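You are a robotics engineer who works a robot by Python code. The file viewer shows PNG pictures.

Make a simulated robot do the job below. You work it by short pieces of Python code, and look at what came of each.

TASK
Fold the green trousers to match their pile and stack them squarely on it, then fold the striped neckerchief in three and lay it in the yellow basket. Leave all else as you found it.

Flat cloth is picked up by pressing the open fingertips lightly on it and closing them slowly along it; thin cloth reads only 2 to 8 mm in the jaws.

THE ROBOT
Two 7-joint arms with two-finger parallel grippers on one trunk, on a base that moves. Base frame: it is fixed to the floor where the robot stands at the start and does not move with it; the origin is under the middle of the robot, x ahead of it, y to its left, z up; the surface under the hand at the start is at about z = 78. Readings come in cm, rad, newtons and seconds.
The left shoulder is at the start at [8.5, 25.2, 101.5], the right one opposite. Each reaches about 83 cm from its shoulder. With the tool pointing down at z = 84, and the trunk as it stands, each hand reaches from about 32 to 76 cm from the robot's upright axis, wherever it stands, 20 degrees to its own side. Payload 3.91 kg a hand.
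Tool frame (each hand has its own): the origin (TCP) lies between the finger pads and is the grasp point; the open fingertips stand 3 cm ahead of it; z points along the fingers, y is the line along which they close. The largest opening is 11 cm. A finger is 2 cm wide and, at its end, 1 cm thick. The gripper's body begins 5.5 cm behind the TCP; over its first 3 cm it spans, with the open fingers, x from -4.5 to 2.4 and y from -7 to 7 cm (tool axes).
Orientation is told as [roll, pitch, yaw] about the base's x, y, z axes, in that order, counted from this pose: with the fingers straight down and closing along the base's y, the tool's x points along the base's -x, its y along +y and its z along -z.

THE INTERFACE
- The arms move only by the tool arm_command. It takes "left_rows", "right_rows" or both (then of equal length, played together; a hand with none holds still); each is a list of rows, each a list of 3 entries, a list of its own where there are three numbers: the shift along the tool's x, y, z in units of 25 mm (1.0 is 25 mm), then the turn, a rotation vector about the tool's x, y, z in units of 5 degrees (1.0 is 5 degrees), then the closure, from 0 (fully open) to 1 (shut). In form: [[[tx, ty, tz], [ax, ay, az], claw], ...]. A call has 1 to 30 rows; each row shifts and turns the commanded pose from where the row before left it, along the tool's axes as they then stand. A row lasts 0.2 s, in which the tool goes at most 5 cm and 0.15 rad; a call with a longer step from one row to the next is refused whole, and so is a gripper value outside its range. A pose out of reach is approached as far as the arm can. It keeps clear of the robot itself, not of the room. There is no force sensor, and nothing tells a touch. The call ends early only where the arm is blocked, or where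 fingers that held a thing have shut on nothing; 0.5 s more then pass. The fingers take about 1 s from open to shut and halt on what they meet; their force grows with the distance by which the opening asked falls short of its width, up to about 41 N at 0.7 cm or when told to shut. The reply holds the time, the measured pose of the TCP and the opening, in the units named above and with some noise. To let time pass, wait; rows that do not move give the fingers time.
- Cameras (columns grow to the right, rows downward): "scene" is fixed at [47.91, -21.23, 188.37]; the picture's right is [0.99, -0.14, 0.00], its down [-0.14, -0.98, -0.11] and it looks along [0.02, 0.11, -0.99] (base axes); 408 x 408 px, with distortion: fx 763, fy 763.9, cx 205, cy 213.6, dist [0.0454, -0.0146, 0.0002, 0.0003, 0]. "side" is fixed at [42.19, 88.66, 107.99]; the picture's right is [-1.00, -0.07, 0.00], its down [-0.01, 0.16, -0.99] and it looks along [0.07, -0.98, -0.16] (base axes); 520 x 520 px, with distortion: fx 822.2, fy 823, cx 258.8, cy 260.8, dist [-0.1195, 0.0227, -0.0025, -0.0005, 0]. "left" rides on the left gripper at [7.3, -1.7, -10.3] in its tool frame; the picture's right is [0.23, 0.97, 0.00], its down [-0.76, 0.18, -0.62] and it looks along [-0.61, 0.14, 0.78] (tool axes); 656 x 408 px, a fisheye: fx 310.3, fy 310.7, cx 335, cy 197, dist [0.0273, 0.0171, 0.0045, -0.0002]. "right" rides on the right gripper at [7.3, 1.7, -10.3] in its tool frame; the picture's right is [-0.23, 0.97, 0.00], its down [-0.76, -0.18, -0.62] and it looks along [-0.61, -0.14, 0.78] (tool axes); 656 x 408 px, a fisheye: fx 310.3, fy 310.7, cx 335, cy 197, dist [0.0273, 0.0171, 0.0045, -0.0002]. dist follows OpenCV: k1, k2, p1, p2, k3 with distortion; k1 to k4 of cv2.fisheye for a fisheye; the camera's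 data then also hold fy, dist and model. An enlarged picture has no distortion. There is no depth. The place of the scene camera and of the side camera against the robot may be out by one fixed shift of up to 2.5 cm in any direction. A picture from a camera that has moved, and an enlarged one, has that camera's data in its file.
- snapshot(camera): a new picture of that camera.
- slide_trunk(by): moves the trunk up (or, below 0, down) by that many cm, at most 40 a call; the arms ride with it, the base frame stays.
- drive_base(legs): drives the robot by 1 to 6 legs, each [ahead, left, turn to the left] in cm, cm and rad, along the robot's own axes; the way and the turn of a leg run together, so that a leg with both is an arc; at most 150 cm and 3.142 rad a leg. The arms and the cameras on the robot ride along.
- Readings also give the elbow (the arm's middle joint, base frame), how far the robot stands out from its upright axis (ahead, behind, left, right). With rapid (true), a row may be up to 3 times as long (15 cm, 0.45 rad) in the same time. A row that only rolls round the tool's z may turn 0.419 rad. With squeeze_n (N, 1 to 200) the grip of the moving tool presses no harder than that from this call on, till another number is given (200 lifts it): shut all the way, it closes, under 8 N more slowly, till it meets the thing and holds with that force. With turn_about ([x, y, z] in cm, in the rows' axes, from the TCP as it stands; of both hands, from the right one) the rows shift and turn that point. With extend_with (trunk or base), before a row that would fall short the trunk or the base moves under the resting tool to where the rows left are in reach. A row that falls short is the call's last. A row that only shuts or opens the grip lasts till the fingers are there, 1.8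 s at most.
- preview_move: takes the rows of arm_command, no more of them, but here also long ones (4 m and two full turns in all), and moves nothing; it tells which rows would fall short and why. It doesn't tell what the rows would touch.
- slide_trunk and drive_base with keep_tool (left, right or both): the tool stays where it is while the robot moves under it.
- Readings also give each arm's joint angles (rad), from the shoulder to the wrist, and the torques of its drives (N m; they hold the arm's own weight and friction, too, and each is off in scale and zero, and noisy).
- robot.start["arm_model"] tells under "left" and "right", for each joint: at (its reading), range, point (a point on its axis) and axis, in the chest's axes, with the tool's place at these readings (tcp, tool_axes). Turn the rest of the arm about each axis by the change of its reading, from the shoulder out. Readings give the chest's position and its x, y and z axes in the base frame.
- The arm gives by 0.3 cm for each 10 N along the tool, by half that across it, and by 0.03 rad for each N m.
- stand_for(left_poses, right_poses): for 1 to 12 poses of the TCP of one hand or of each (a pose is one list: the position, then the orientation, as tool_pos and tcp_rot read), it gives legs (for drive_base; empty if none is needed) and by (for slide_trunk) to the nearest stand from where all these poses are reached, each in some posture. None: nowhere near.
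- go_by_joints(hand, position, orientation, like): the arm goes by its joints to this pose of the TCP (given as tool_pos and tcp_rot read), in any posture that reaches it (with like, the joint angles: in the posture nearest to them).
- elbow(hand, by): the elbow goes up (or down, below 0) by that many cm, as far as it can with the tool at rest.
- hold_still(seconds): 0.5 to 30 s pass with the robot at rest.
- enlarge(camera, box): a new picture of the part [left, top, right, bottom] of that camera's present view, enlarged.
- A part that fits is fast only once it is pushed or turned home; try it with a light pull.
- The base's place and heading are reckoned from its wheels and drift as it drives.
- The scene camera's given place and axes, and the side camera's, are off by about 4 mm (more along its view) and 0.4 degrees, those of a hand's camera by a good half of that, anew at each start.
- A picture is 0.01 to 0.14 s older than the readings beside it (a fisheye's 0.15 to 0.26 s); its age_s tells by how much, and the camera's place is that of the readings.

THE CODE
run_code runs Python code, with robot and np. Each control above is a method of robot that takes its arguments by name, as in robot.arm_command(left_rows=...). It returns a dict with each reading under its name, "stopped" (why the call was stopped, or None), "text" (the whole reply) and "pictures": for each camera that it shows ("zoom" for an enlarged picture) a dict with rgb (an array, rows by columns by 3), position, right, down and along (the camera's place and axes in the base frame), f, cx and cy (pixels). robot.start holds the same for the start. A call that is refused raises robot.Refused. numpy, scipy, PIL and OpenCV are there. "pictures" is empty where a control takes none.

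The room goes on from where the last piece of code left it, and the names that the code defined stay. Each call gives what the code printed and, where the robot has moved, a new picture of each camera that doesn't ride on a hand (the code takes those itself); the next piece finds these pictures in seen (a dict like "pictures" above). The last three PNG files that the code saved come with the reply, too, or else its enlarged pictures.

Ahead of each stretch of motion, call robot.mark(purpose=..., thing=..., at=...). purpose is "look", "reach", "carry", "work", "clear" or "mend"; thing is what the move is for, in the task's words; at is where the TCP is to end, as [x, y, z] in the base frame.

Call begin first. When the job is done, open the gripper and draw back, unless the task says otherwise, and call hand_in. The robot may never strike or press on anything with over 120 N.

Request:
begin()

```text
The code runs in /workdir/runs/start0.
t: 0.0
left_tool_pos: [48.29, 12.02, 97.85]
left_tcp_rot: [-0.002, 0.003, 0.005]
left_finger_gap: 11.0
left_joint angles: [2.525, 0.553, -1.545, 1.792, -1.232, 1.705, -1.869]
left_joint torques: [17.16, -0.39, 7.31, -0.37, -0.09, -0.07, 0.14]
left_elbow: [36.61, 40.09, 111.71]
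right_tool_pos: [40.73, -23.67, 98.41]
right_tcp_rot: [0.005, -0.004, 0.009]
right_finger_gap: 11.0
right_joint angles: [2.67, 0.97, -1.611, 2.145, -1.138, 1.717, -1.946]
right_joint torques: [16.28, -3.9, 7.64, -4.71, -0.08, 0.03, 0.07]
right_elbow: [27.29, -50.98, 111.51]
trunk travel left (down, up): [-27.5, 23.9]
robot x, y, heading: [0.03, -0.1, -0.003]
stands out: [53.0, 32.0, 46.0, 57.0]
chest position: [6.83, -0.01, 102.68]
chest axes: [[0.8202, 0.0, -0.5721], [0.0, 1.0, 0.0], [0.5721, 0.0, 0.8202]]
at 0 s; pictures: scene, side
```

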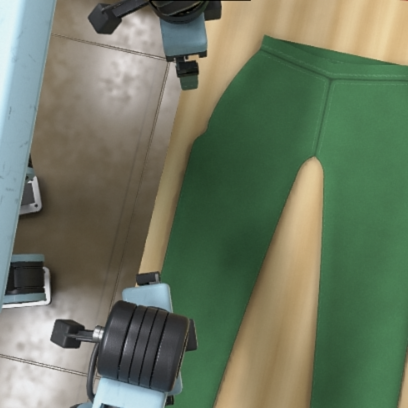

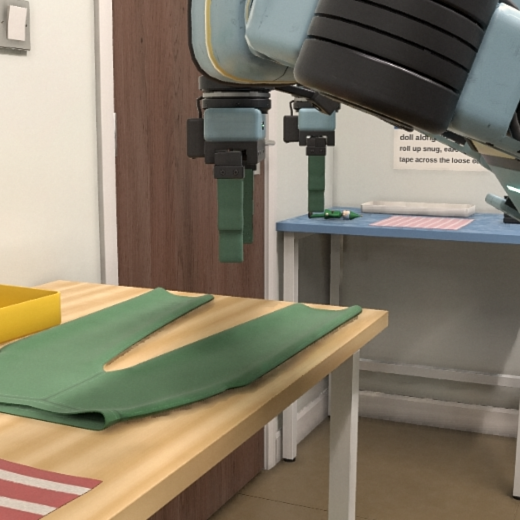

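```python
import numpy as np, cv2
from PIL import Image
print(robot.start.keys())
print(robot.start['text'])
print(robot.start['arm_model'])
for c in ['left','right']:
    r=robot.snapshot(camera=c)
    p=r['pictures'][c]
    print({k:v for k,v in p.items() if k!='rgb'})
    Image.fromarray(p['rgb']).resize((1312,816),Image.LANCZOS).save(c+'.png')
    globals()['P0_'+c]=p
for k,p in robot.start['pictures'].items(): print(k,{k:v for k,v in p.items() if k!='rgb'})
```

```text
dict_keys(['stopped', 'text', 't', 'left_tool_pos', 'left_tcp_rot', 'left_finger_gap', 'left_joint angles', 'left_joint torques', 'left_elbow', 'right_tool_pos', 'right_tcp_rot', 'right_finger_gap', 'right_joint angles', 'right_joint torques', 'right_elbow', 'trunk travel left (down, up)', 'robot x, y, heading', 'stands out', 'chest position', 'chest axes', 'pictures', 'arm_model'])
t: 0.0
left_tool_pos: [48.29, 12.02, 97.85]
left_tcp_rot: [-0.002, 0.003, 0.005]
left_finger_gap: 11.0
left_joint angles: [2.525, 0.553, -1.545, 1.792, -1.232, 1.705, -1.869]
left_joint torques: [17.16, -0.39, 7.31, -0.37, -0.09, -0.07, 0.14]
left_elbow: [36.61, 40.09, 111.71]
right_tool_pos: [40.73, -23.67, 98.41]
right_tcp_rot: [0.005, -0.004, 0.009]
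right_finger_gap: 11.0
right_joint angles: [2.67, 0.97, -1.611, 2.145, -1.138, 1.717, -1.946]
right_joint torques: [16.28, -3.9, 7.64, -4.71, -0.08, 0.03, 0.07]
right_elbow: [27.29, -50.98, 111.51]
trunk travel left (down, up): [-27.5, 23.9]
robot x, y, heading: [0.03, -0.1, -0.003]
stands out: [53.0, 32.0, 46.0, 57.0]
chest position: [6.83, -0.01, 102.68]
chest axes: [[0.8202, 0.0, -0.5721], [0.0, 1.0, 0.0], [0.5721, 0.0, 0.8202]]
{'left': {'at': [2.52532, 0.55275, -1.54479, 1.7928, -1.23185, 1.70536, -1.86907], 'range': [[-1.15192, 2.96706], [-0.40143, 2.56563], [-2.56563, 2.56563], [0.03491, 2.51327], [-2.86234, 2.86234], [-2.00713, 2.00713], [-3.00197, 3.00197]], 'point': [[2.0, 18.2, 0.0], [2.0, 25.2, 0.0], [6.91, 30.44, 6.93], [19.22, 40.12, 24.45], [22.48, 31.8, 29.52], [25.97, 12.05, 35.36], [29.09, 12.04, 30.84]], 'axis': [[0.0, -1.0, 0.0], [-0.8161, 0.0, 0.5779], [-0.4919, -0.525, -0.6946], [0.8237, -0.0222, -0.5666], [-0.1668, 0.9455, -0.2796], [0.785, 0.2989, 0.5426], [-0.5688, 0.001, 0.8224]], 'slides': [False, False, False, False, False, False, False], 'tcp': [36.77, 12.03, 19.73], 'tool_axes': [[-0.8224, -0.0052, -0.5688], [-0.0038, 1.0, -0.0038], [0.5688, -0.001, -0.8224]]}, 'right': {'at': [2.67105, 0.96988, -1.61024, 2.14553, -1.13708, 1.71723, -1.94657], 'range': [[-1.15192, 2.96706], [-0.40143, 2.56563], [-2.56563, 2.56563], [0.03491, 2.51327], [-2.86234, 2.86234], [-2.00713, 2.00713], [-3.00197, 3.00197]], 'point': [[2.0, -18.2, 0.0], [2.0, -25.2, 0.0], [4.56, -33.44, 5.03], [11.76, -50.96, 18.92], [15.07, -43.04, 24.58], [19.33, -23.77, 31.42], [22.49, -23.74, 26.92]], 'axis': [[0.0, -1.0, 0.0], [0.8913, 0.0, -0.4534], [0.2563, -0.8248, 0.5039], [-0.8759, 0.0223, 0.482], [0.2038, 0.9226, 0.3276], [-0.765, 0.3589, -0.5348], [0.5747, 0.0055, -0.8184]],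 'slides': [False, False, False, False, False, False, False], 'tcp': [30.25, -23.67, 15.87], 'tool_axes': [[-0.8183, -0.0086, -0.5747], [-0.0102, 0.9999, -0.0005], [0.5747, 0.0055, -0.8184]]}}
{'position': array([ 41.05,  10.27, 108.18]), 'right': array([-2.321e-01,  9.727e-01, -4.000e-04]), 'down': array([0.7631, 0.1824, 0.62  ]), 'along': array([ 0.6031,  0.1435, -0.7846]), 'f': 310.3, 'cx': 335.0, 'cy': 197.0, 'fy': 310.7, 'dist': array([ 0.0273,  0.0171,  0.0045, -0.0002]), 'model': 'fisheye', 'age_s': 0.247}
{'position': array([ 33.31, -22.05, 108.63]), 'right': array([0.2191, 0.9757, 0.0059]), 'down': array([ 0.7611, -0.1746,  0.6247]), 'along': array([ 0.6105, -0.1324, -0.7809]), 'f': 310.3, 'cx': 335.0, 'cy': 197.0, 'fy': 310.7, 'dist': array([ 0.0273,  0.0171,  0.0045, -0.0002]), 'model': 'fisheye', 'age_s': 0.181}
scene {'position': array([ 47.91, -21.23, 188.37]), 'right': array([ 0.9904, -0.138 ,  0.    ]), 'down': array([-0.1371, -0.984 , -0.114 ]), 'along': array([ 0.0157,  0.1129, -0.9935]), 'f': 763.0, 'cx': 205.0, 'cy': 213.6, 'fy': 763.9, 'dist': array([ 0.0454, -0.0146,  0.0002,  0.0003,  0.    ]), 'model': 'radial', 'age_s': 0.109}
right {'position': array([ 33.31, -22.05, 108.63]), 'right': array([0.2191, 0.9757, 0.0059]), 'down': array([ 0.7611, -0.1746,  0.6247]), 'along': array([ 0.6105, -0.1324, -0.7809]), 'f': 310.3, 'cx': 335.0, 'cy': 197.0, 'fy': 310.7, 'dist': array([ 0.0273,  0.0171,  0.0045, -0.0002]), 'model': 'fisheye', 'age_s': 0.181}
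left {'position': array([ 41.05,  10.27, 108.18]), 'right': array([-2.321e-01,  9.727e-01, -4.000e-04]), 'down': array([0.7631, 0.1824, 0.62  ]), 'along': array([ 0.6031,  0.1435, -0.7846]), 'f': 310.3, 'cx': 335.0, 'cy': 197.0, 'fy': 310.7, 'dist': array([ 0.0273,  0.0171,  0.0045, -0.0002]), 'model': 'fisheye', 'age_s': 0.247}
side {'position': array([ 42.19,  88.66, 107.99]), 'right': array([-0.9978, -0.0667,  0.    ]), 'down': array([-0.0109,  0.1626, -0.9866]), 'along': array([ 0.0658, -0.9844, -0.1629]), 'f': 822.2, 'cx': 258.8, 'cy': 260.8, 'fy': 823.0, 'dist': array([-0.1195,  0.0227, -0.0025, -0.0005,  0.    ]), 'model': 'radial', 'age_s': 0.098}
at 0 s; pictures: left.png, right.png
```

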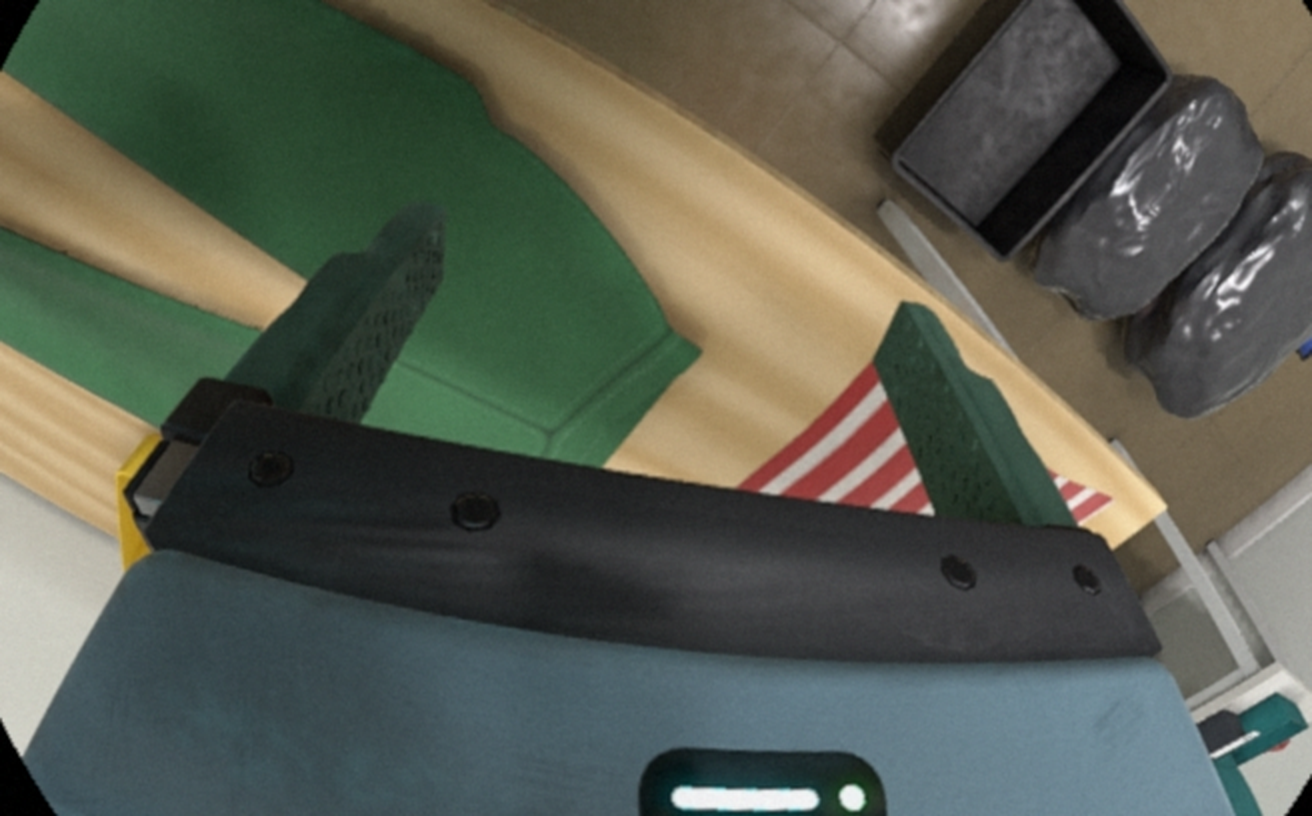

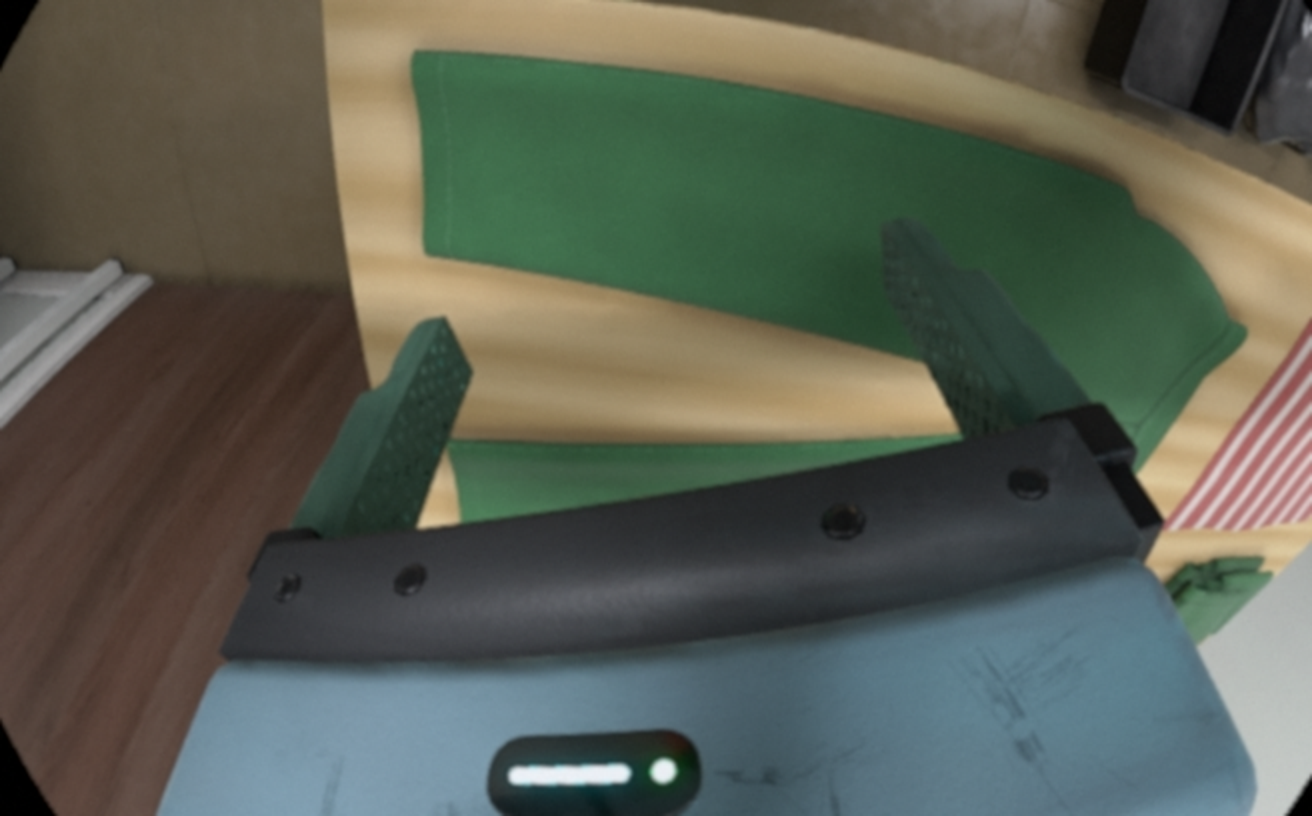

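```python
from PIL import ImageDraw
def proj(p,P):
    P=np.asarray(P,float); sh=P.shape[:-1]
    d=P.reshape(-1,3)-p['position']
    X=d@p['right'];Y=d@p['down'];Z=d@p['along']
    fy=p.get('fy',p['f']); dist=p.get('dist',None); m=p.get('model',None)
    if m=='fisheye':
        r=np.hypot(X,Y); th=np.arctan2(r,Z)
        td=th*(1+dist[0]*th**2+dist[1]*th**4+dist[2]*th**6+dist[3]*th**8)
        s=td/np.maximum(r,1e-9); x=X*s;y=Y*s; ok=th<1.45
    else:
        Zs=np.where(Z>1e-6,Z,1e-6); x=X/Zs;y=Y/Zs; r2=x*x+y*y; ok=(Z>0)&(r2<1.0)
        if dist is not None and len(dist)>=5:
            k1,k2,p1,p2,k3=dist; k=1+k1*r2+k2*r2**2+k3*r2**3
            x,y=x*k+2*p1*x*y+p2*(r2+2*x*x), y*k+p1*(r2+2*y*y)+2*p2*x*y
    u=p['f']*x+p['cx'];v=fy*y+p['cy']
    u=np.where(ok,u,-1e4);v=np.where(ok,v,-1e4)
    return np.stack([u,v],-1).reshape(sh+(2,))
def ray(p,u,v):
    fy=p.get('fy',p['f']); K=np.array([[p['f'],0,p['cx']],[0,fy,p['cy']],[0,0,1.]])
    m=p.get('model',None); dist=p.get('dist',None)
    if m=='fisheye':
        x=(u-p['cx'])/p['f'];y=(v-p['cy'])/fy; td=np.hypot(x,y); th=td
        for i in range(30):
            th=th-(th*(1+dist[0]*th**2+dist[1]*th**4+dist[2]*th**6+dist[3]*th**8)-td)/(1+3*dist[0]*th**2+5*dist[1]*th**4+7*dist[2]*th**6+9*dist[3]*th**8)
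        d=np.array([x/max(td,1e-9)*np.sin(th),y/max(td,1e-9)*np.sin(th),np.cos(th)])
    else:
        if dist is not None and len(dist)>=5:
            q=cv2.undistortPoints(np.array([[[u,v]]],float),K,np.array(dist,float))[0,0]
        else: q=[(u-p['cx'])/p['f'],(v-p['cy'])/fy]
        d=np.array([q[0],q[1],1.])
    d=d[0]*p['right']+d[1]*p['down']+d[2]*p['along']
    return d/np.linalg.norm(d)
def onz(p,u,v,z=78):
    d=ray(p,u,v); return p['position']+d*(z-p['position'][2])/d[2]
def tri(obs):
    A=np.zeros((3,3));b=np.zeros(3)
    for p,u,v in obs:
        d=ray(p,u,v);M=np.eye(3)-np.outer(d,d);A+=M;b+=M@p['position']
    X=np.linalg.solve(A,b)
    return X,[float(np.linalg.norm(np.cross(X-p['position'],ray(p,u,v)))) for p,u,v in obs]
def ortho(p,xr=(20,120),yr=(-70,100),z=78,s=7,grid=10,name=None):
    # picture: up = +x, left = +y
    xs=np.arange(xr[1],xr[0],-1/s);ys=np.arange(yr[1],yr[0],-1/s)
    Y,X=np.meshgrid(ys,xs)
    uv=proj(p,np.stack([X,Y,np.full_like(X,z)],-1)).astype(np.float32)
    im=cv2.remap(np.ascontiguousarray(p['rgb']),uv[...,0],uv[...,1],cv2.INTER_CUBIC)
    if grid:
        o=im.copy()
        for x in range(int(np.ceil(xr[0]/grid))*grid,int(xr[1])+1,grid):
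            r=int(round((xr[1]-x)*s));cv2.line(o,(0,r),(im.shape[1],r),(255,255,255),1)
        for y in range(int(np.ceil(yr[0]/grid))*grid,int(yr[1])+1,grid):
            c=int(round((yr[1]-y)*s));cv2.line(o,(c,0),(c,im.shape[0]),(255,255,255),1)
        im=cv2.addWeighted(im,0.75,o,0.25,0)
        for x in range(int(np.ceil(xr[0]/grid))*grid,int(xr[1])+1,grid):
            r=int(round((xr[1]-x)*s));cv2.putText(im,str(x),(2,r-2),0,0.4,(0,255,255),1)
        for y in range(int(np.ceil(yr[0]/grid))*grid,int(yr[1])+1,grid):
            c=int(round((yr[1]-y)*s));cv2.putText(im,str(y),(c+2,12),0,0.4,(255,255,0),1)
    if name: Image.fromarray(im).save(name)
    return im
S0=robot.start['pictures']
ortho(P0_left,name='a.png');ortho(P0_right,name='b.png')
a=ortho(S0['scene']);b=ortho(S0['side'])
Image.fromarray(np.vstack([a,b])).save('c.png')
```

```text
at 0 s; pictures: a.png, b.png, c.png
```

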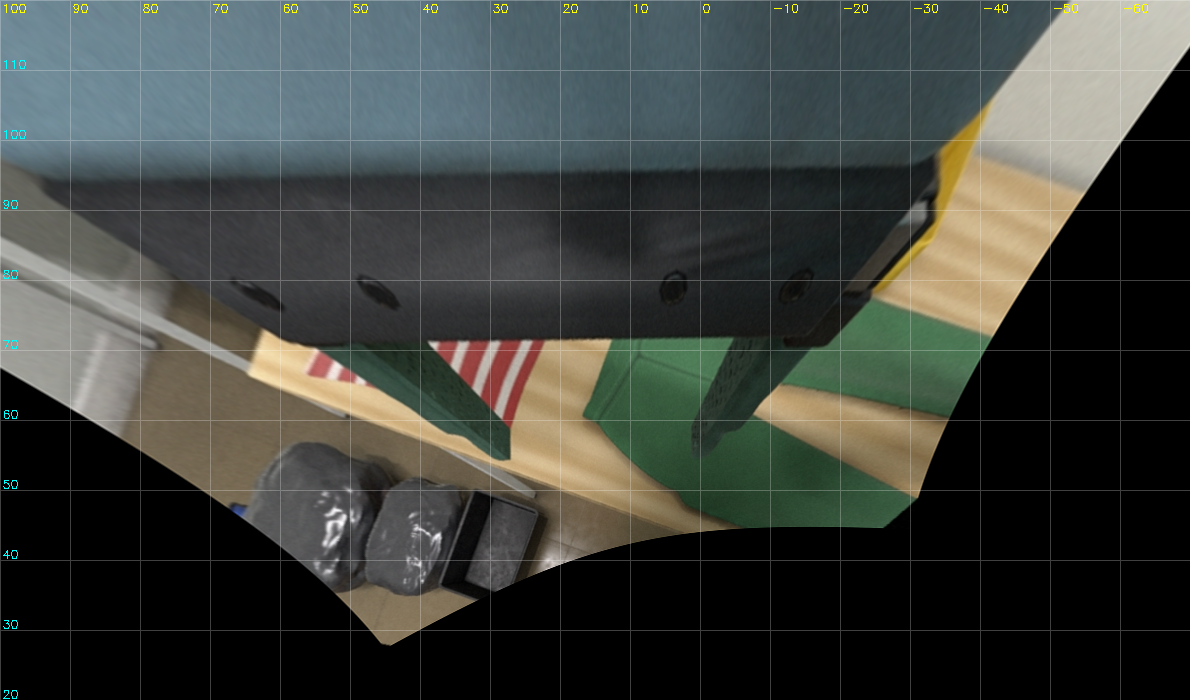

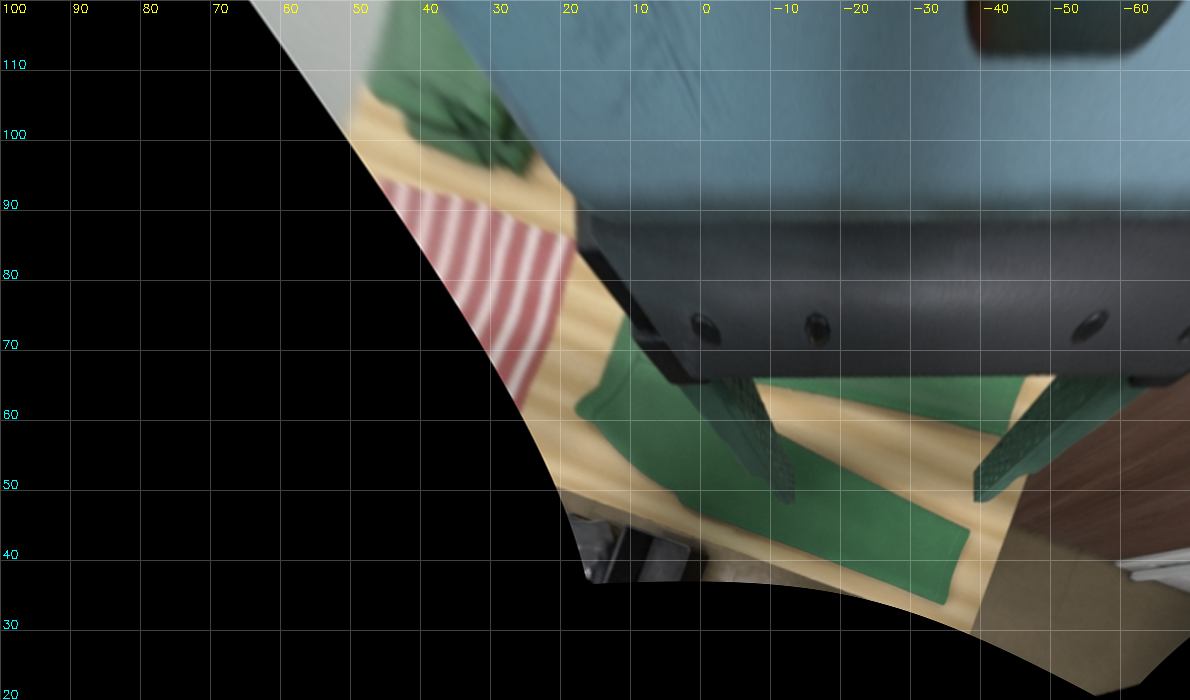

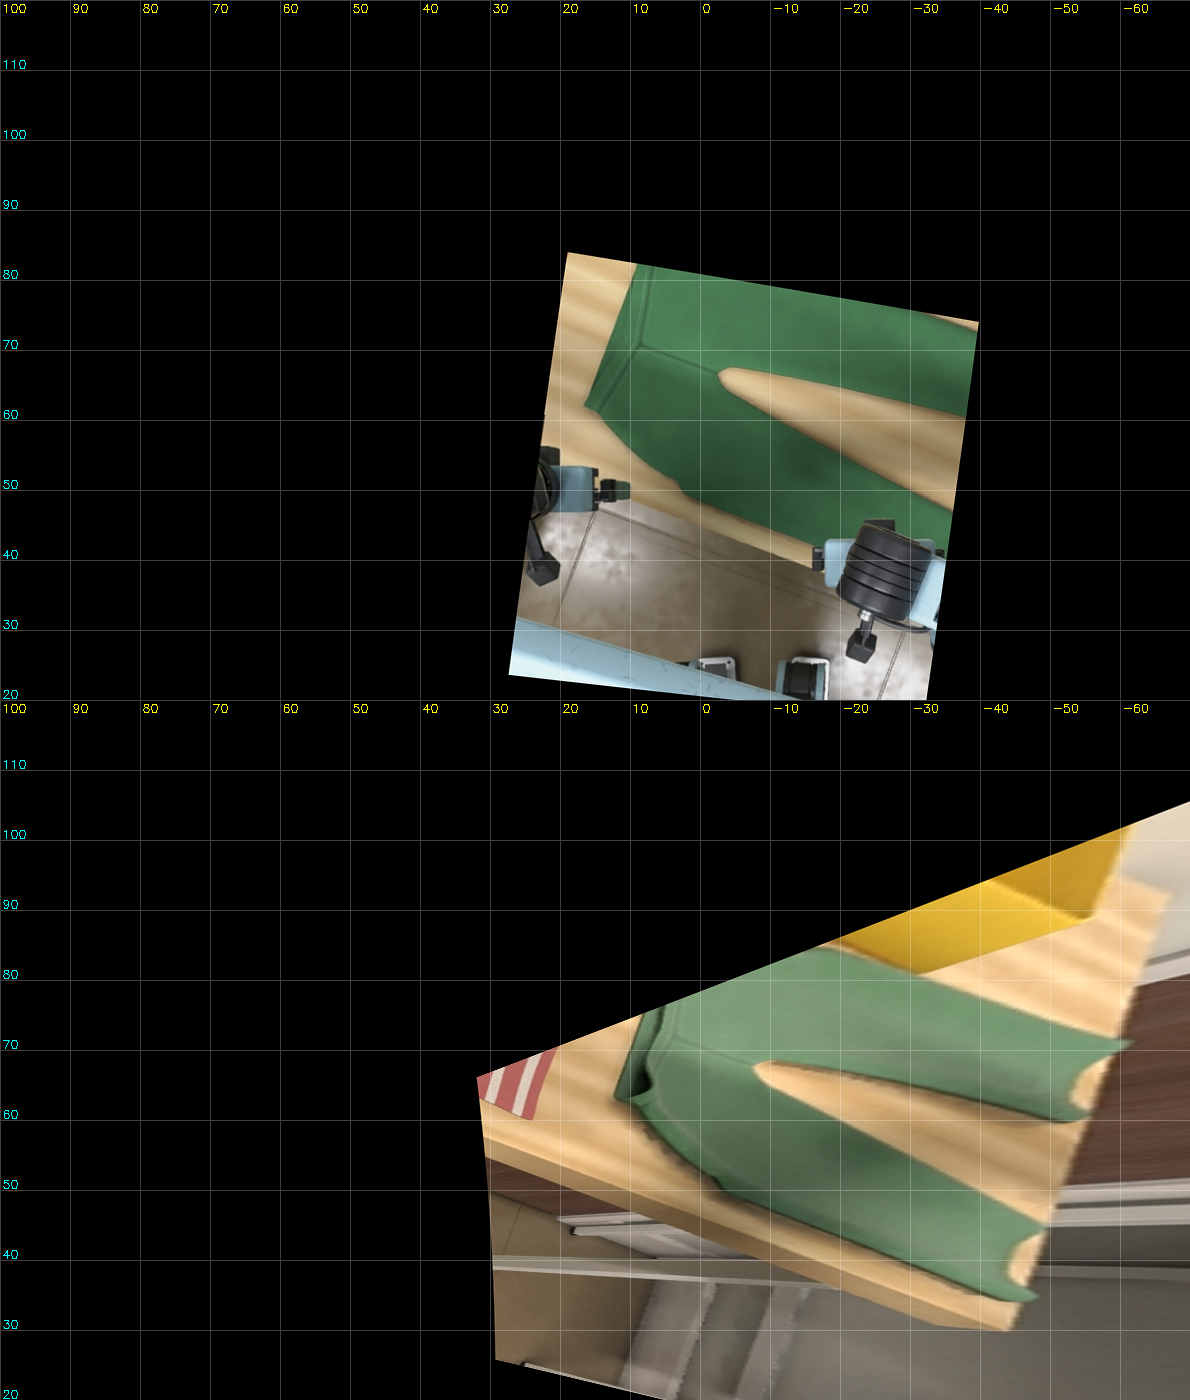

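```python
r=robot.enlarge(camera='right',box=[556,240,656,340]); Image.fromarray(r['pictures']['zoom']['rgb']).save('a.png'); Zpile=r['pictures']['zoom']
print({k:v for k,v in Zpile.items() if k!='rgb'},Zpile['rgb'].shape)
r=robot.enlarge(camera='side',box=[0,260,260,520]); Image.fromarray(r['pictures']['zoom']['rgb']).save('b.png'); Zs1=r['pictures']['zoom']
r=robot.enlarge(camera='side',box=[140,200,400,460]); Image.fromarray(r['pictures']['zoom']['rgb']).save('c.png'); Zs2=r['pictures']['zoom']
```

```text
{'position': array([ 33.31, -22.05, 108.63]), 'right': array([0.2191, 0.9757, 0.0059]), 'down': array([ 0.7611, -0.1746,  0.6247]), 'along': array([ 0.6105, -0.1324, -0.7809]), 'f': 804.6, 'cx': -681.6, 'cy': -36.1, 'age_s': 0.181} (656, 656, 3)
at 0 s; pictures: a.png, b.png, c.png
```

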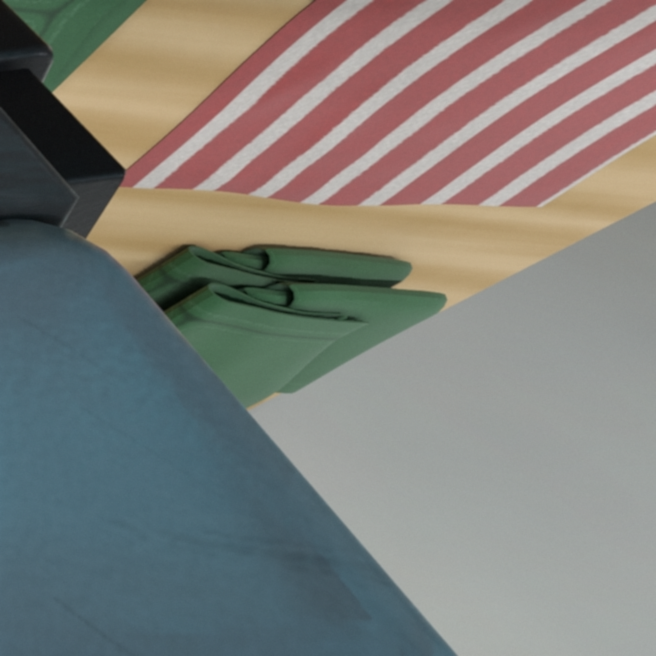

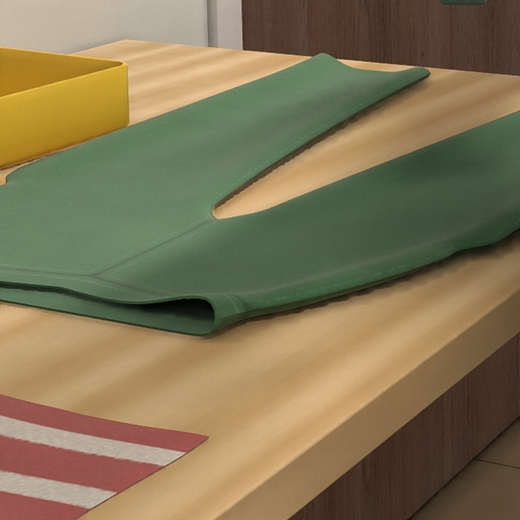

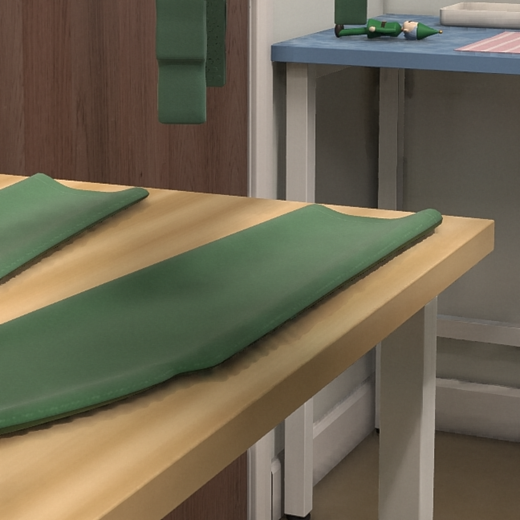

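```python
TH=np.radians(-19.7)
def Rz(a): return np.array([[np.cos(a),-np.sin(a),0],[np.sin(a),np.cos(a),0],[0,0,1]])
def T2B(q): return np.asarray(q,float)@Rz(TH).T
def B2T(q): return np.asarray(q,float)@Rz(TH)
def camT(p):
    q=dict(p)
    for k in ['position','right','down','along']: q[k]=B2T(p[k])
    return q
a=ortho(camT(P0_left),xr=(30,110),yr=(-35,95),s=8,grid=5)
b=ortho(camT(P0_right),xr=(30,110),yr=(-35,95),s=8,grid=5)
c=ortho(camT(S0['scene']),xr=(30,110),yr=(-35,95),s=8,grid=5)
Image.fromarray(np.vstack([a,b])).save('a.png')
Image.fromarray(c).save('b.png')
a=ortho(camT(P0_left),xr=(-20,110),yr=(0,160),s=4,grid=10,z=0)
b=ortho(camT(P0_right),xr=(-20,110),yr=(0,160),s=4,grid=10,z=0)
Image.fromarray(np.hstack([a,b])).save('c.png')
```

```text
at 0 s; pictures: a.png, b.png, c.png
```

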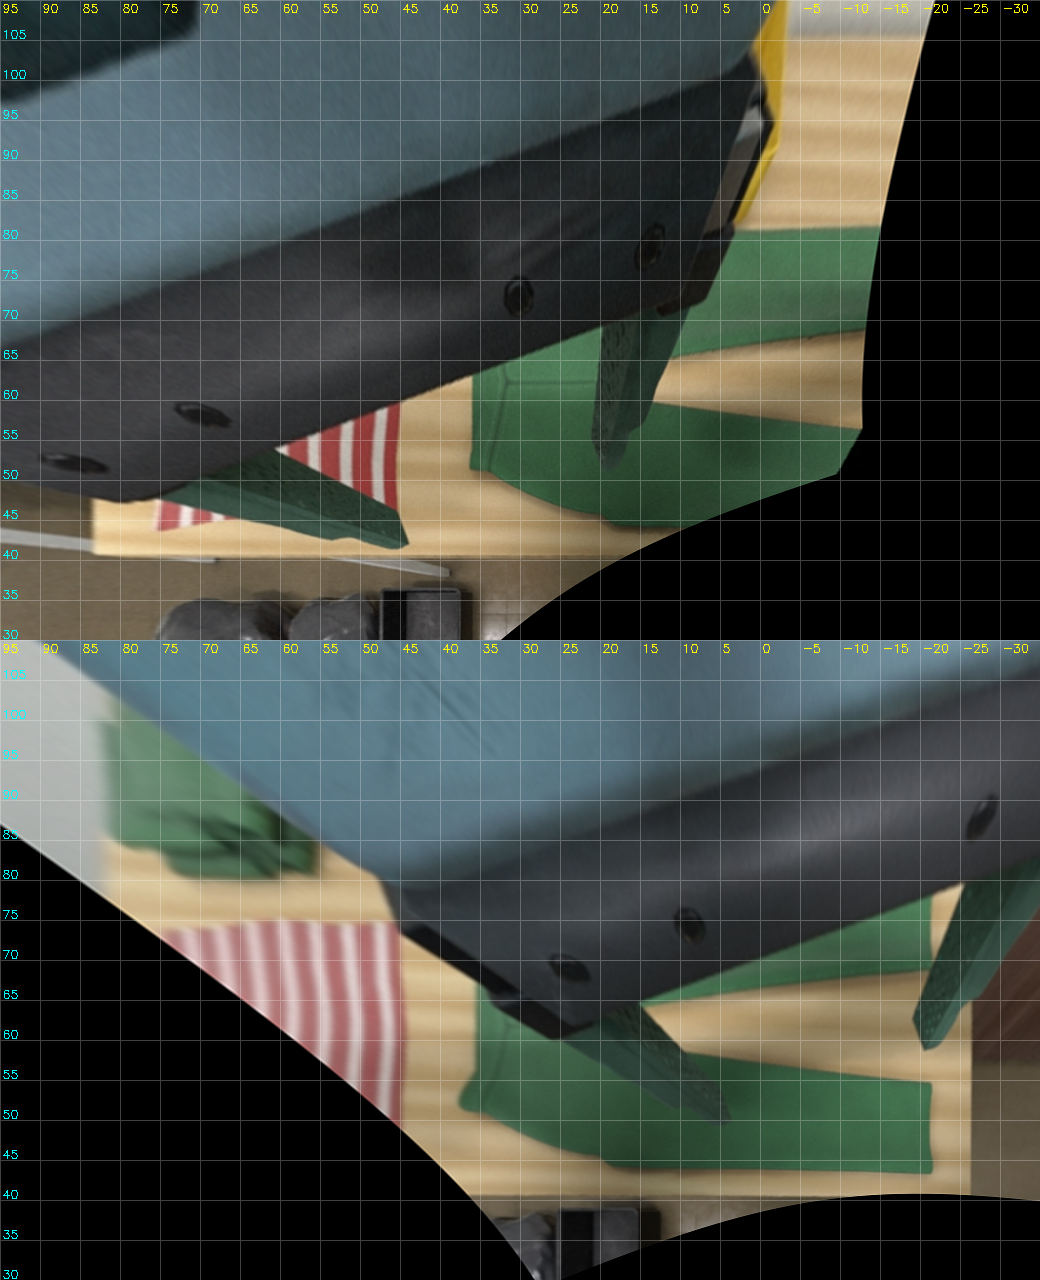

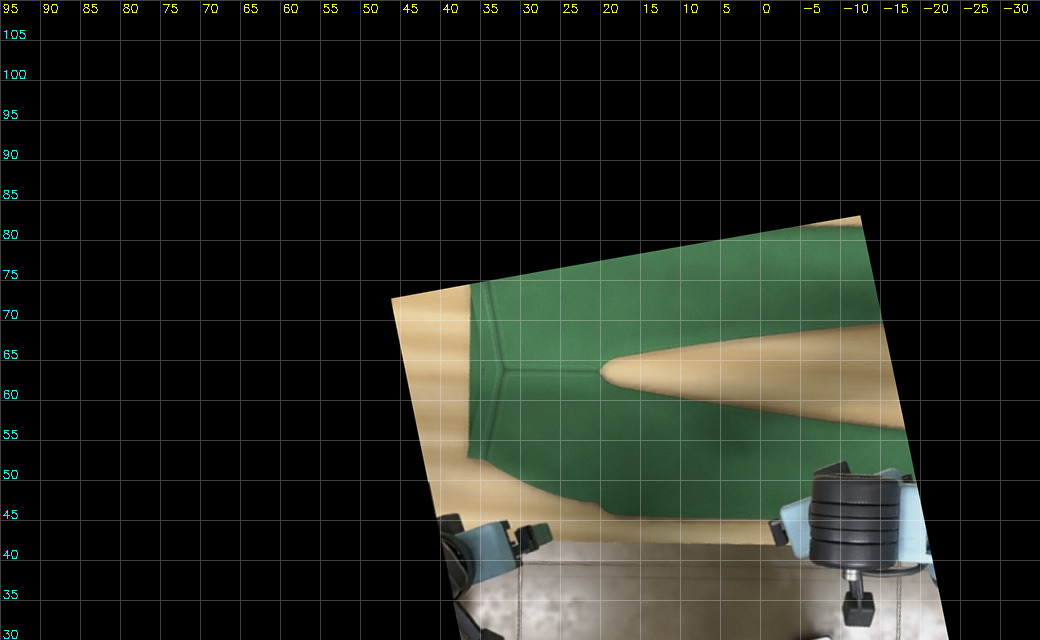

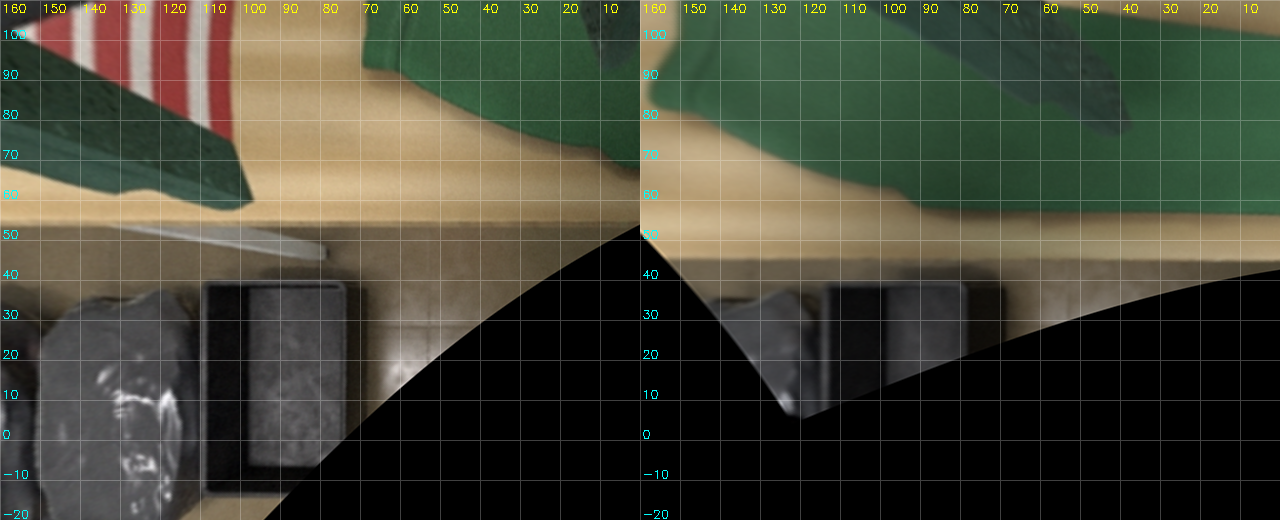

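```python
from scipy.spatial.transform import Rotation as Rot, Slerp
R0=np.diag([-1.,1,-1])
def rpy2R(r): return Rot.from_euler('xyz',r).as_matrix()@R0
def R2rpy(R): return Rot.from_matrix(R@R0.T).as_euler('xyz')
def RT(yaw=0,pitch=0,roll=0):
    # tool orientation in the TABLE frame, degrees; pitch<0 swings the fingertips forward (away from the camera side)
    return Rz(np.radians(yaw))@Rot.from_euler('xy',[roll,pitch],degrees=True).as_matrix()@R0
def poseB(p,R): return list(np.round(T2B(p),2))+list(np.round(R2rpy(Rz(TH)@R),4))
last=dict(robot.start)
def upd(r):
    global last
    last={**last,**{k:v for k,v in r.items() if k!='pictures'}}
    return r
def cur(h): return B2T(last[h+'_tool_pos']), Rz(TH).T@rpy2R(last[h+'_tcp_rot'])
def st():
    for h in ['left','right']:
        p,R=cur(h); print(h,np.round(p,2),'rpy',np.round(np.degrees(R2rpy(R)),1),'gap',last[h+'_finger_gap'],'q',last[h+'_joint angles'],'elbow',np.round(B2T(last[h+'_elbow']),0))
    b=last['robot x, y, heading']; print('base',np.round(B2T([b[0],b[1],0])[:2],2),round(np.degrees(b[2]-TH),2),'t',last['t'],'stopped',last['stopped'],'trunk',last['trunk travel left (down, up)'],'out',last['stands out'])
st()
for nm,L,Rr in [('fold1',[poseB([72,34,80.5],RT(0)),poseB([52,34,82],RT(0))],[poseB([76,-19,80.5],RT(0)),poseB([48,-19,82],RT(0))]),
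                ('fold1 yaw90',[poseB([72,34,80.5],RT(-90)),poseB([52,34,82],RT(-90))],[poseB([76,-19,80.5],RT(90)),poseB([48,-19,82],RT(90))]),
                ('pile',[poseB([90,75,88],RT(0))],[poseB([90,56,88],RT(0))])]:
    print(nm,robot.stand_for(left_poses=L,right_poses=Rr))
```

```text
left [41.41 27.59 97.85] rpy [-0.1  0.2 20. ] gap 11.0 q [2.525, 0.553, -1.545, 1.792, -1.232, 1.705, -1.869] elbow [ 21.  50. 112.]
right [46.33 -8.55 98.41] rpy [ 0.3 -0.2 20.2] gap 11.0 q [2.67, 0.97, -1.611, 2.145, -1.138, 1.717, -1.946] elbow [ 43. -39. 112.]
base [ 0.06 -0.08] 19.53 t 0.0 stopped None trunk [-27.5, 23.9] out [53.0, 32.0, 46.0, 57.0]
fold1 {'stopped': None, 'text': 'legs: [[22.5, 15.0, 0.0], [0.0, 0.0, -0.262]]\nby: 0.0', 'legs': [[22.5, 15.0, 0.0], [0.0, 0.0, -0.262]], 'by': 0.0, 'pictures': {}}
fold1 yaw90 {'stopped': None, 'text': 'legs: [[22.5, 15.0, 0.0], [0.0, 0.0, -0.262]]\nby: 0.0', 'legs': [[22.5, 15.0, 0.0], [0.0, 0.0, -0.262]], 'by': 0.0, 'pictures': {}}
pile {'stopped': None, 'text': 'legs: [[105.0, 75.0, 0.0], [0.0, 0.0, -1.047]]\nby: 10.0', 'legs': [[105.0, 75.0, 0.0], [0.0, 0.0, -1.047]], 'by': 10.0, 'pictures': {}}
at 0 s; pictures: scene, side
```

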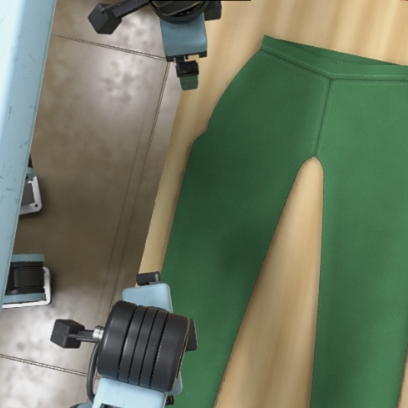

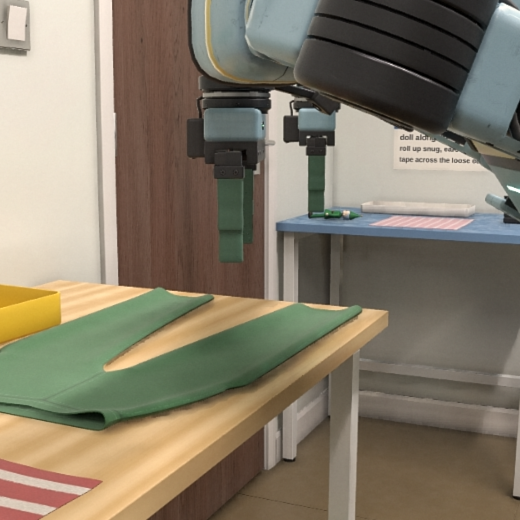

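```python
from scipy.optimize import least_squares
AM=robot.start['arm_model']
def fk(h,q,pts=False):
    m=AM[h]; R=np.eye(3); t=np.zeros(3); P=[]
    for i in range(7):
        a=np.array(m['axis'][i]);a=a/np.linalg.norm(a);p=np.array(m['point'][i])
        P.append(R@p+t)
        Ri=Rot.from_rotvec(a*(q[i]-m['at'][i])).as_matrix()
        t=R@(p-Ri@p)+t; R=R@Ri
    Rt=R@np.array(m['tool_axes']).T; tp=R@np.array(m['tcp'])+t
    return (tp,Rt,P) if pts else (tp,Rt)
CH0=np.array(robot.start['chest position']); CA0=np.array(robot.start['chest axes']).T
for h in ['left','right']:
    tp,Rt=fk(h,robot.start[h+'_joint angles']); print(CH0+CA0@tp, np.round(CA0@Rt,3))
def ik(h,p,R,base,ch=None,ca=None,q0=None,margin=0.05):
    # p,R in table frame; base=(u,v,heading deg in table frame)
    ch=CH0 if ch is None else ch; ca=CA0 if ca is None else ca
    Rb=Rz(np.radians(base[2])); pr=Rb.T@(np.array(p,float)-[base[0],base[1],0]); Rr=Rb.T@R
    pc=ca.T@(pr-ch); Rc=ca.T@Rr
    rg=np.array(AM[h]['range']); q0=np.array(AM[h]['at'] if q0 is None else q0)
    q0=np.clip(q0,rg[:,0]+margin+1e-3,rg[:,1]-margin-1e-3)
    def f(q):
        tp,Rt=fk(h,q); return np.r_[tp-pc,20*Rot.from_matrix(Rt@Rc.T).as_rotvec(),0.05*(q-q0)]
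    s=least_squares(f,q0,bounds=(rg[:,0]+margin,rg[:,1]-margin),max_nfev=60)
    e=np.linalg.norm(s.fun[:6]); P=fk(h,s.x,True)[2]; el=Rb@(ch+ca@P[3])+[base[0],base[1],0]
    return round(e,2),np.round(s.x,2),np.round(el,0)
for base in [(14,10,0),(18,10,0)]:
  print(base)
  for h,p,R in [('left',[72,34,80.5],RT(0)),('left',[72,34,80.5],RT(-90)),('left',[72,34,80.5],RT(90)),('left',[52,34,82],RT(0)),('left',[52,34,82],RT(-90)),('left',[52,34,82],RT(90)),
              ('right',[76,-19,80.5],RT(0)),('right',[76,-19,80.5],RT(90)),('right',[76,-19,80.5],RT(-90)),('right',[48,-19,80.5],RT(0)),('right',[48,-19,80.5],RT(90)),('right',[48,-19,80.5],RT(-90)),('left',[64,48,118],RT(10,-10))]:
    print(h,p,np.round(np.degrees(R2rpy(R))),ik(h,p,R,base))
```

```text
[48.304112   12.03126407 97.81586846] [[-1.    -0.006 -0.004]
 [-0.006  1.    -0.002]
 [ 0.004 -0.001 -1.   ]]
[ 40.74626803 -23.6964218   98.34254491] [[-1.    -0.007  0.002]
 [-0.007  1.     0.005]
 [-0.002  0.005 -1.   ]]
(14, 10, 0)
left [72, 34, 80.5] [0. 0. 0.] (np.float64(0.0), array([ 2.25,  0.72, -1.74,  1.57, -1.52,  1.45, -2.3 ]), array([ 49.,  55., 103.]))
left [72, 34, 80.5] [  0.   0. -90.] (np.float64(10.53), array([ 2.76,  0.52, -2.52,  2.  , -1.85,  0.81, -2.95]), array([ 49.,  50., 116.]))
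left [72, 34, 80.5] [ 0.  0. 90.] (np.float64(0.0), array([ 2.27,  0.71, -1.77,  1.57, -1.5 ,  1.44, -0.73]), array([ 49.,  55., 103.]))
left [52, 34, 82] [0. 0. 0.] (np.float64(0.0), array([ 2.3 ,  1.06, -1.73,  2.38, -1.57,  1.49, -1.83]), array([ 41.,  63., 103.]))
left [52, 34, 82] [  0.   0. -90.] (np.float64(5.18), array([ 2.92,  0.64, -2.51,  2.46, -1.67,  0.96, -2.95]), array([ 45.,  54., 118.]))
left [52, 34, 82] [ 0.  0. 90.] (np.float64(0.0), array([ 2.3 ,  1.06, -1.73,  2.38, -1.57,  1.49, -0.26]), array([ 41.,  63., 103.]))
right [76, -19, 80.5] [0. 0. 0.] (np.float64(0.0), array([ 2.29,  0.7 , -1.81,  1.35, -1.45,  1.42, -2.51]), array([ 50., -35., 104.]))
right [76, -19, 80.5] [ 0.  0. 90.] (np.float64(12.8), array([ 2.71,  0.6 , -2.52,  1.91, -1.96,  0.81, -2.95]), array([ 48., -33., 114.]))
right [76, -19, 80.5] [  0.   0. -90.] (np.float64(0.0), array([ 2.32,  0.7 , -1.87,  1.35, -1.42,  1.39, -0.94]), array([ 50., -34., 104.]))
right [48, -19, 80.5] [0. 0. 0.] (np.float64(0.85), array([ 2.21,  1.29, -1.69,  2.46, -1.61,  1.52, -1.97]), array([ 35., -46., 102.]))
right [48, -19, 80.5] [ 0.  0. 90.] (np.float64(7.36), array([ 2.83,  0.74, -2.52,  2.46, -1.68,  1.1 , -2.95]), array([ 44., -36., 115.]))
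right [48, -19, 80.5] [  0.   0. -90.] (np.float64(0.84), array([ 2.2 ,  1.29, -1.68,  2.46, -1.61,  1.52, -0.4 ]), array([ 35., -46., 102.]))
left [64, 48, 118] [  0. -10.  10.] (np.float64(2.67), array([ 2.92,  0.95, -1.58,  1.45, -1.3 ,  1.96, -2.4 ]), array([ 39.,  60., 116.]))
(18, 10, 0)
left [72, 34, 80.5] [0. 0. 0.] (np.float64(0.0), array([ 2.26,  0.8 , -1.74,  1.75, -1.54,  1.45, -2.2 ]), array([ 52.,  57., 103.]))
left [72, 34, 80.5] [  0.   0. -90.] (np.float64(9.36), array([ 2.79,  0.55, -2.52,  2.11, -1.82,  0.85, -2.95]), array([ 52.,  51., 116.]))
left [72, 34, 80.5] [ 0.  0. 90.] (np.float64(0.0), array([ 2.28,  0.8 , -1.76,  1.75, -1.53,  1.44, -0.62]), array([ 52.,  57., 103.]))
left [52, 34, 82] [0. 0. 0.] (np.float64(1.08), array([ 2.1 ,  1.09, -1.51,  2.46, -1.56,  1.6 , -1.77]), array([ 44.,  63., 100.]))
left [52, 34, 82] [  0.   0. -90.] (np.float64(5.5), array([ 2.27,  0.88, -1.71,  2.46, -1.57,  1.62, -2.95]), array([ 50.,  59., 103.]))
left [52, 34, 82] [ 0.  0. 90.] (np.float64(1.08), array([ 2.11,  1.1 , -1.51,  2.46, -1.56,  1.6 , -0.2 ]), array([ 44.,  63., 100.]))
right [76, -19, 80.5] [0. 0. 0.] (np.float64(0.0), array([ 2.31,  0.81, -1.82,  1.56, -1.48,  1.41, -2.4 ]), array([ 51., -37., 104.]))
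right [76, -19, 80.5] [ 0.  0. 90.] (np.float64(11.76), array([ 2.74,  0.64, -2.52,  2.02, -1.94,  0.87, -2.95]), array([ 51., -34., 114.]))
right [76, -19, 80.5] [  0.   0. -90.] (np.float64(0.0), array([ 2.34,  0.8 , -1.87,  1.56, -1.46,  1.39, -0.84]), array([ 52., -37., 105.]))
right [48, -19, 80.5] [0. 0. 0.] (np.float64(3.7), array([ 1.99,  1.31, -1.46,  2.46, -1.54,  1.59, -1.99]), array([ 38., -47., 100.]))
right [48, -19, 80.5] [ 0.  0. 90.] (np.float64(8.72), array([ 1.81,  0.95, -1.25,  2.46, -1.54,  1.96, -2.95]), array([ 47., -41.,  95.]))
right [48, -19, 80.5] [  0.   0. -90.] (np.float64(3.7), array([ 1.99,  1.31, -1.47,  2.46, -1.54,  1.59, -0.42]), array([ 38., -47., 100.]))
left [64, 48, 118] [  0. -10.  10.] (np.float64(3.84), array([ 2.92,  1.05, -1.51,  1.62, -1.26,  1.96, -2.31]), array([ 40.,  63., 114.]))
at 0 s; pictures: none, as the robot has not moved
```

```python
CAMT={'left':dict(pos=[7.3,-1.7,-10.3]),'right':dict(pos=[7.3,1.7,-10.3])}
for h,p in [('left',P0_left),('right',P0_right)]:
    R=rpy2R(robot.start[h+'_tcp_rot'])
    for k in ['right','down','along']: CAMT[h][k]=R.T@p[k]
def simcam(h,p,R):
    c=dict(P0_left); c['position']=np.array(p)+R@CAMT[h]['pos']
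    for k in ['right','down','along']: c[k]=R@CAMT[h][k]
    return c
mL=np.zeros((408,656),np.uint8)
cv2.fillPoly(mL,[(np.array([[0,70],[40,0],[1290,0],[1312,40],[1312,700],[1200,700],[1120,520],[1000,360],[910,290],[865,360],[925,505],[380,410],[450,270],[440,195],[320,245],[190,370],[120,480],[100,570],[0,700]])/2).astype(np.int32)],1)
def vis(h,c,P):
    uv=proj(c,P); u=np.round(uv[:,0]).astype(int); v=np.round(uv[:,1]).astype(int)
    if h=='right': u=670-u
    ok=(u>=0)&(u<656)&(v>=0)&(v<408); o=np.zeros(len(P),bool); o[ok]=mL[v[ok],u[ok]]>0; return o
pile=np.array([[u,v,z] for u in (79,90,102) for v in (55,66,77) for z in (78,85)],float)
neck=np.array([[u,v,78] for u in (44,75) for v in (45,76)],float)
bask=np.array([[u,v,85] for u in (82,104) for v in (3,35)],float)
res=[]
for u in (55,62,69,75):
  for v in (30,38,46):
    for z in (100,106,112):
      for yaw in (0,15,30,45,60):
        for pit in (0,-10,-20,-30):
            R=RT(yaw,pit); c=simcam('left',[u,v,z],R)
            if vis('left',c,pile).all():
                res.append((vis('left',c,neck).sum()+vis('left',c,bask).sum(),u,v,z,yaw,pit,vis('left',c,neck).sum()))
res.sort(reverse=True); n=0
for r_ in res[:150]:
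    e=ik('left',r_[1:4],RT(r_[4],r_[5]),(12,10,0))
    if e[0]<0.1: print(r_,e); n+=1
    if n>20: break
print(len(res))
```

```text
(np.int64(7), 55, 38, 112, 15, -30, np.int64(3)) (np.float64(0.0), array([ 2.84,  0.99, -1.39,  2.1 , -1.39,  1.91, -1.78]), array([ 36.,  61., 115.]))
(np.int64(6), 75, 30, 112, 60, -20, np.int64(4)) (np.float64(0.0), array([ 2.76,  0.27, -1.74,  0.96, -1.47,  1.93, -1.5 ]), array([ 48.,  41., 119.]))
(np.int64(6), 75, 30, 106, 60, -30, np.int64(4)) (np.float64(0.0), array([ 2.7 ,  0.34, -1.79,  1.24, -1.6 ,  1.86, -1.32]), array([ 49.,  43., 117.]))
(np.int64(6), 75, 30, 100, 60, -30, np.int64(4)) (np.float64(0.0), array([ 2.62,  0.38, -1.8 ,  1.35, -1.65,  1.8 , -1.22]), array([ 50.,  45., 114.]))
(np.int64(6), 69, 30, 112, 60, -20, np.int64(4)) (np.float64(0.0), array([ 2.82,  0.42, -1.72,  1.31, -1.38,  1.96, -1.29]), array([ 46.,  46., 120.]))
(np.int64(6), 69, 30, 112, 60, -30, np.int64(4)) (np.float64(0.0), array([ 2.86,  0.39, -1.78,  1.38, -1.47,  1.96, -1.26]), array([ 46.,  45., 121.]))
(np.int64(6), 69, 30, 106, 60, -30, np.int64(4)) (np.float64(0.0), array([ 2.75,  0.45, -1.75,  1.53, -1.54,  1.92, -1.14]), array([ 47.,  47., 118.]))
(np.int64(6), 62, 38, 112, 30, -30, np.int64(3)) (np.float64(0.0), array([ 2.83,  0.84, -1.53,  1.87, -1.53,  1.92, -1.67]), array([ 40.,  58., 116.]))
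(np.int64(6), 55, 30, 106, 45, -30, np.int64(4)) (np.float64(0.0), array([ 2.86,  0.67, -1.61,  2.11, -1.35,  1.93, -0.99]), array([ 42.,  53., 119.]))
(np.int64(5), 75, 30, 112, 60, -30, np.int64(4)) (np.float64(0.0), array([ 2.78,  0.27, -1.79,  1.07, -1.57,  1.92, -1.45]), array([ 48.,  41., 120.]))
(np.int64(5), 69, 38, 112, 45, -20, np.int64(3)) (np.float64(0.0), array([ 2.8 ,  0.65, -1.65,  1.43, -1.48,  1.93, -1.64]), array([ 44.,  53., 118.]))
(np.int64(5), 69, 38, 100, 45, -30, np.int64(3)) (np.float64(0.0), array([ 2.63,  0.76, -1.71,  1.8 , -1.74,  1.78, -1.4 ]), array([ 44.,  56., 112.]))
(np.int64(5), 69, 30, 112, 45, -30, np.int64(3)) (np.float64(0.0), array([ 2.82,  0.47, -1.68,  1.49, -1.55,  1.9 , -1.46]), array([ 45.,  48., 120.]))
(np.int64(5), 69, 30, 112, 0, -30, np.int64(1)) (np.float64(0.0), array([ 2.74,  0.68, -1.51,  1.66, -1.54,  1.65, -2.16]), array([ 44.,  54., 116.]))
(np.int64(5), 62, 46, 112, 30, -20, np.int64(3)) (np.float64(0.0), array([ 2.84,  0.98, -1.56,  1.72, -1.46,  1.96, -1.92]), array([ 37.,  61., 114.]))
(np.int64(5), 62, 46, 100, 30, -30, np.int64(3)) (np.float64(0.0), array([ 2.61,  1.16, -1.58,  2.1 , -1.75,  1.75, -1.74]), array([ 35.,  64., 108.]))
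(np.int64(5), 62, 38, 112, 45, -20, np.int64(3)) (np.float64(0.0), array([ 2.9 ,  0.77, -1.66,  1.71, -1.36,  1.96, -1.47]), array([ 40.,  56., 118.]))
(np.int64(5), 62, 38, 112, 30, -20, np.int64(3)) (np.float64(0.0), array([ 2.82,  0.82, -1.53,  1.75, -1.4 ,  1.95, -1.71]), array([ 40.,  57., 116.]))
(np.int64(5), 62, 38, 106, 45, -30, np.int64(3)) (np.float64(0.0), array([ 2.76,  0.83, -1.62,  1.96, -1.58,  1.93, -1.33]), array([ 41.,  58., 115.]))
(np.int64(5), 62, 38, 100, 45, -30, np.int64(3)) (np.float64(0.0), array([ 2.65,  0.87, -1.65,  2.06, -1.67,  1.87, -1.26]), array([ 42.,  59., 112.]))
(np.int64(5), 62, 30, 112, 45, -30, np.int64(3)) (np.float64(0.0), array([ 2.89,  0.57, -1.64,  1.75, -1.43,  1.96, -1.28]), array([ 43.,  51., 121.]))
64
at 0 s; pictures: none, as the robot has not moved
```

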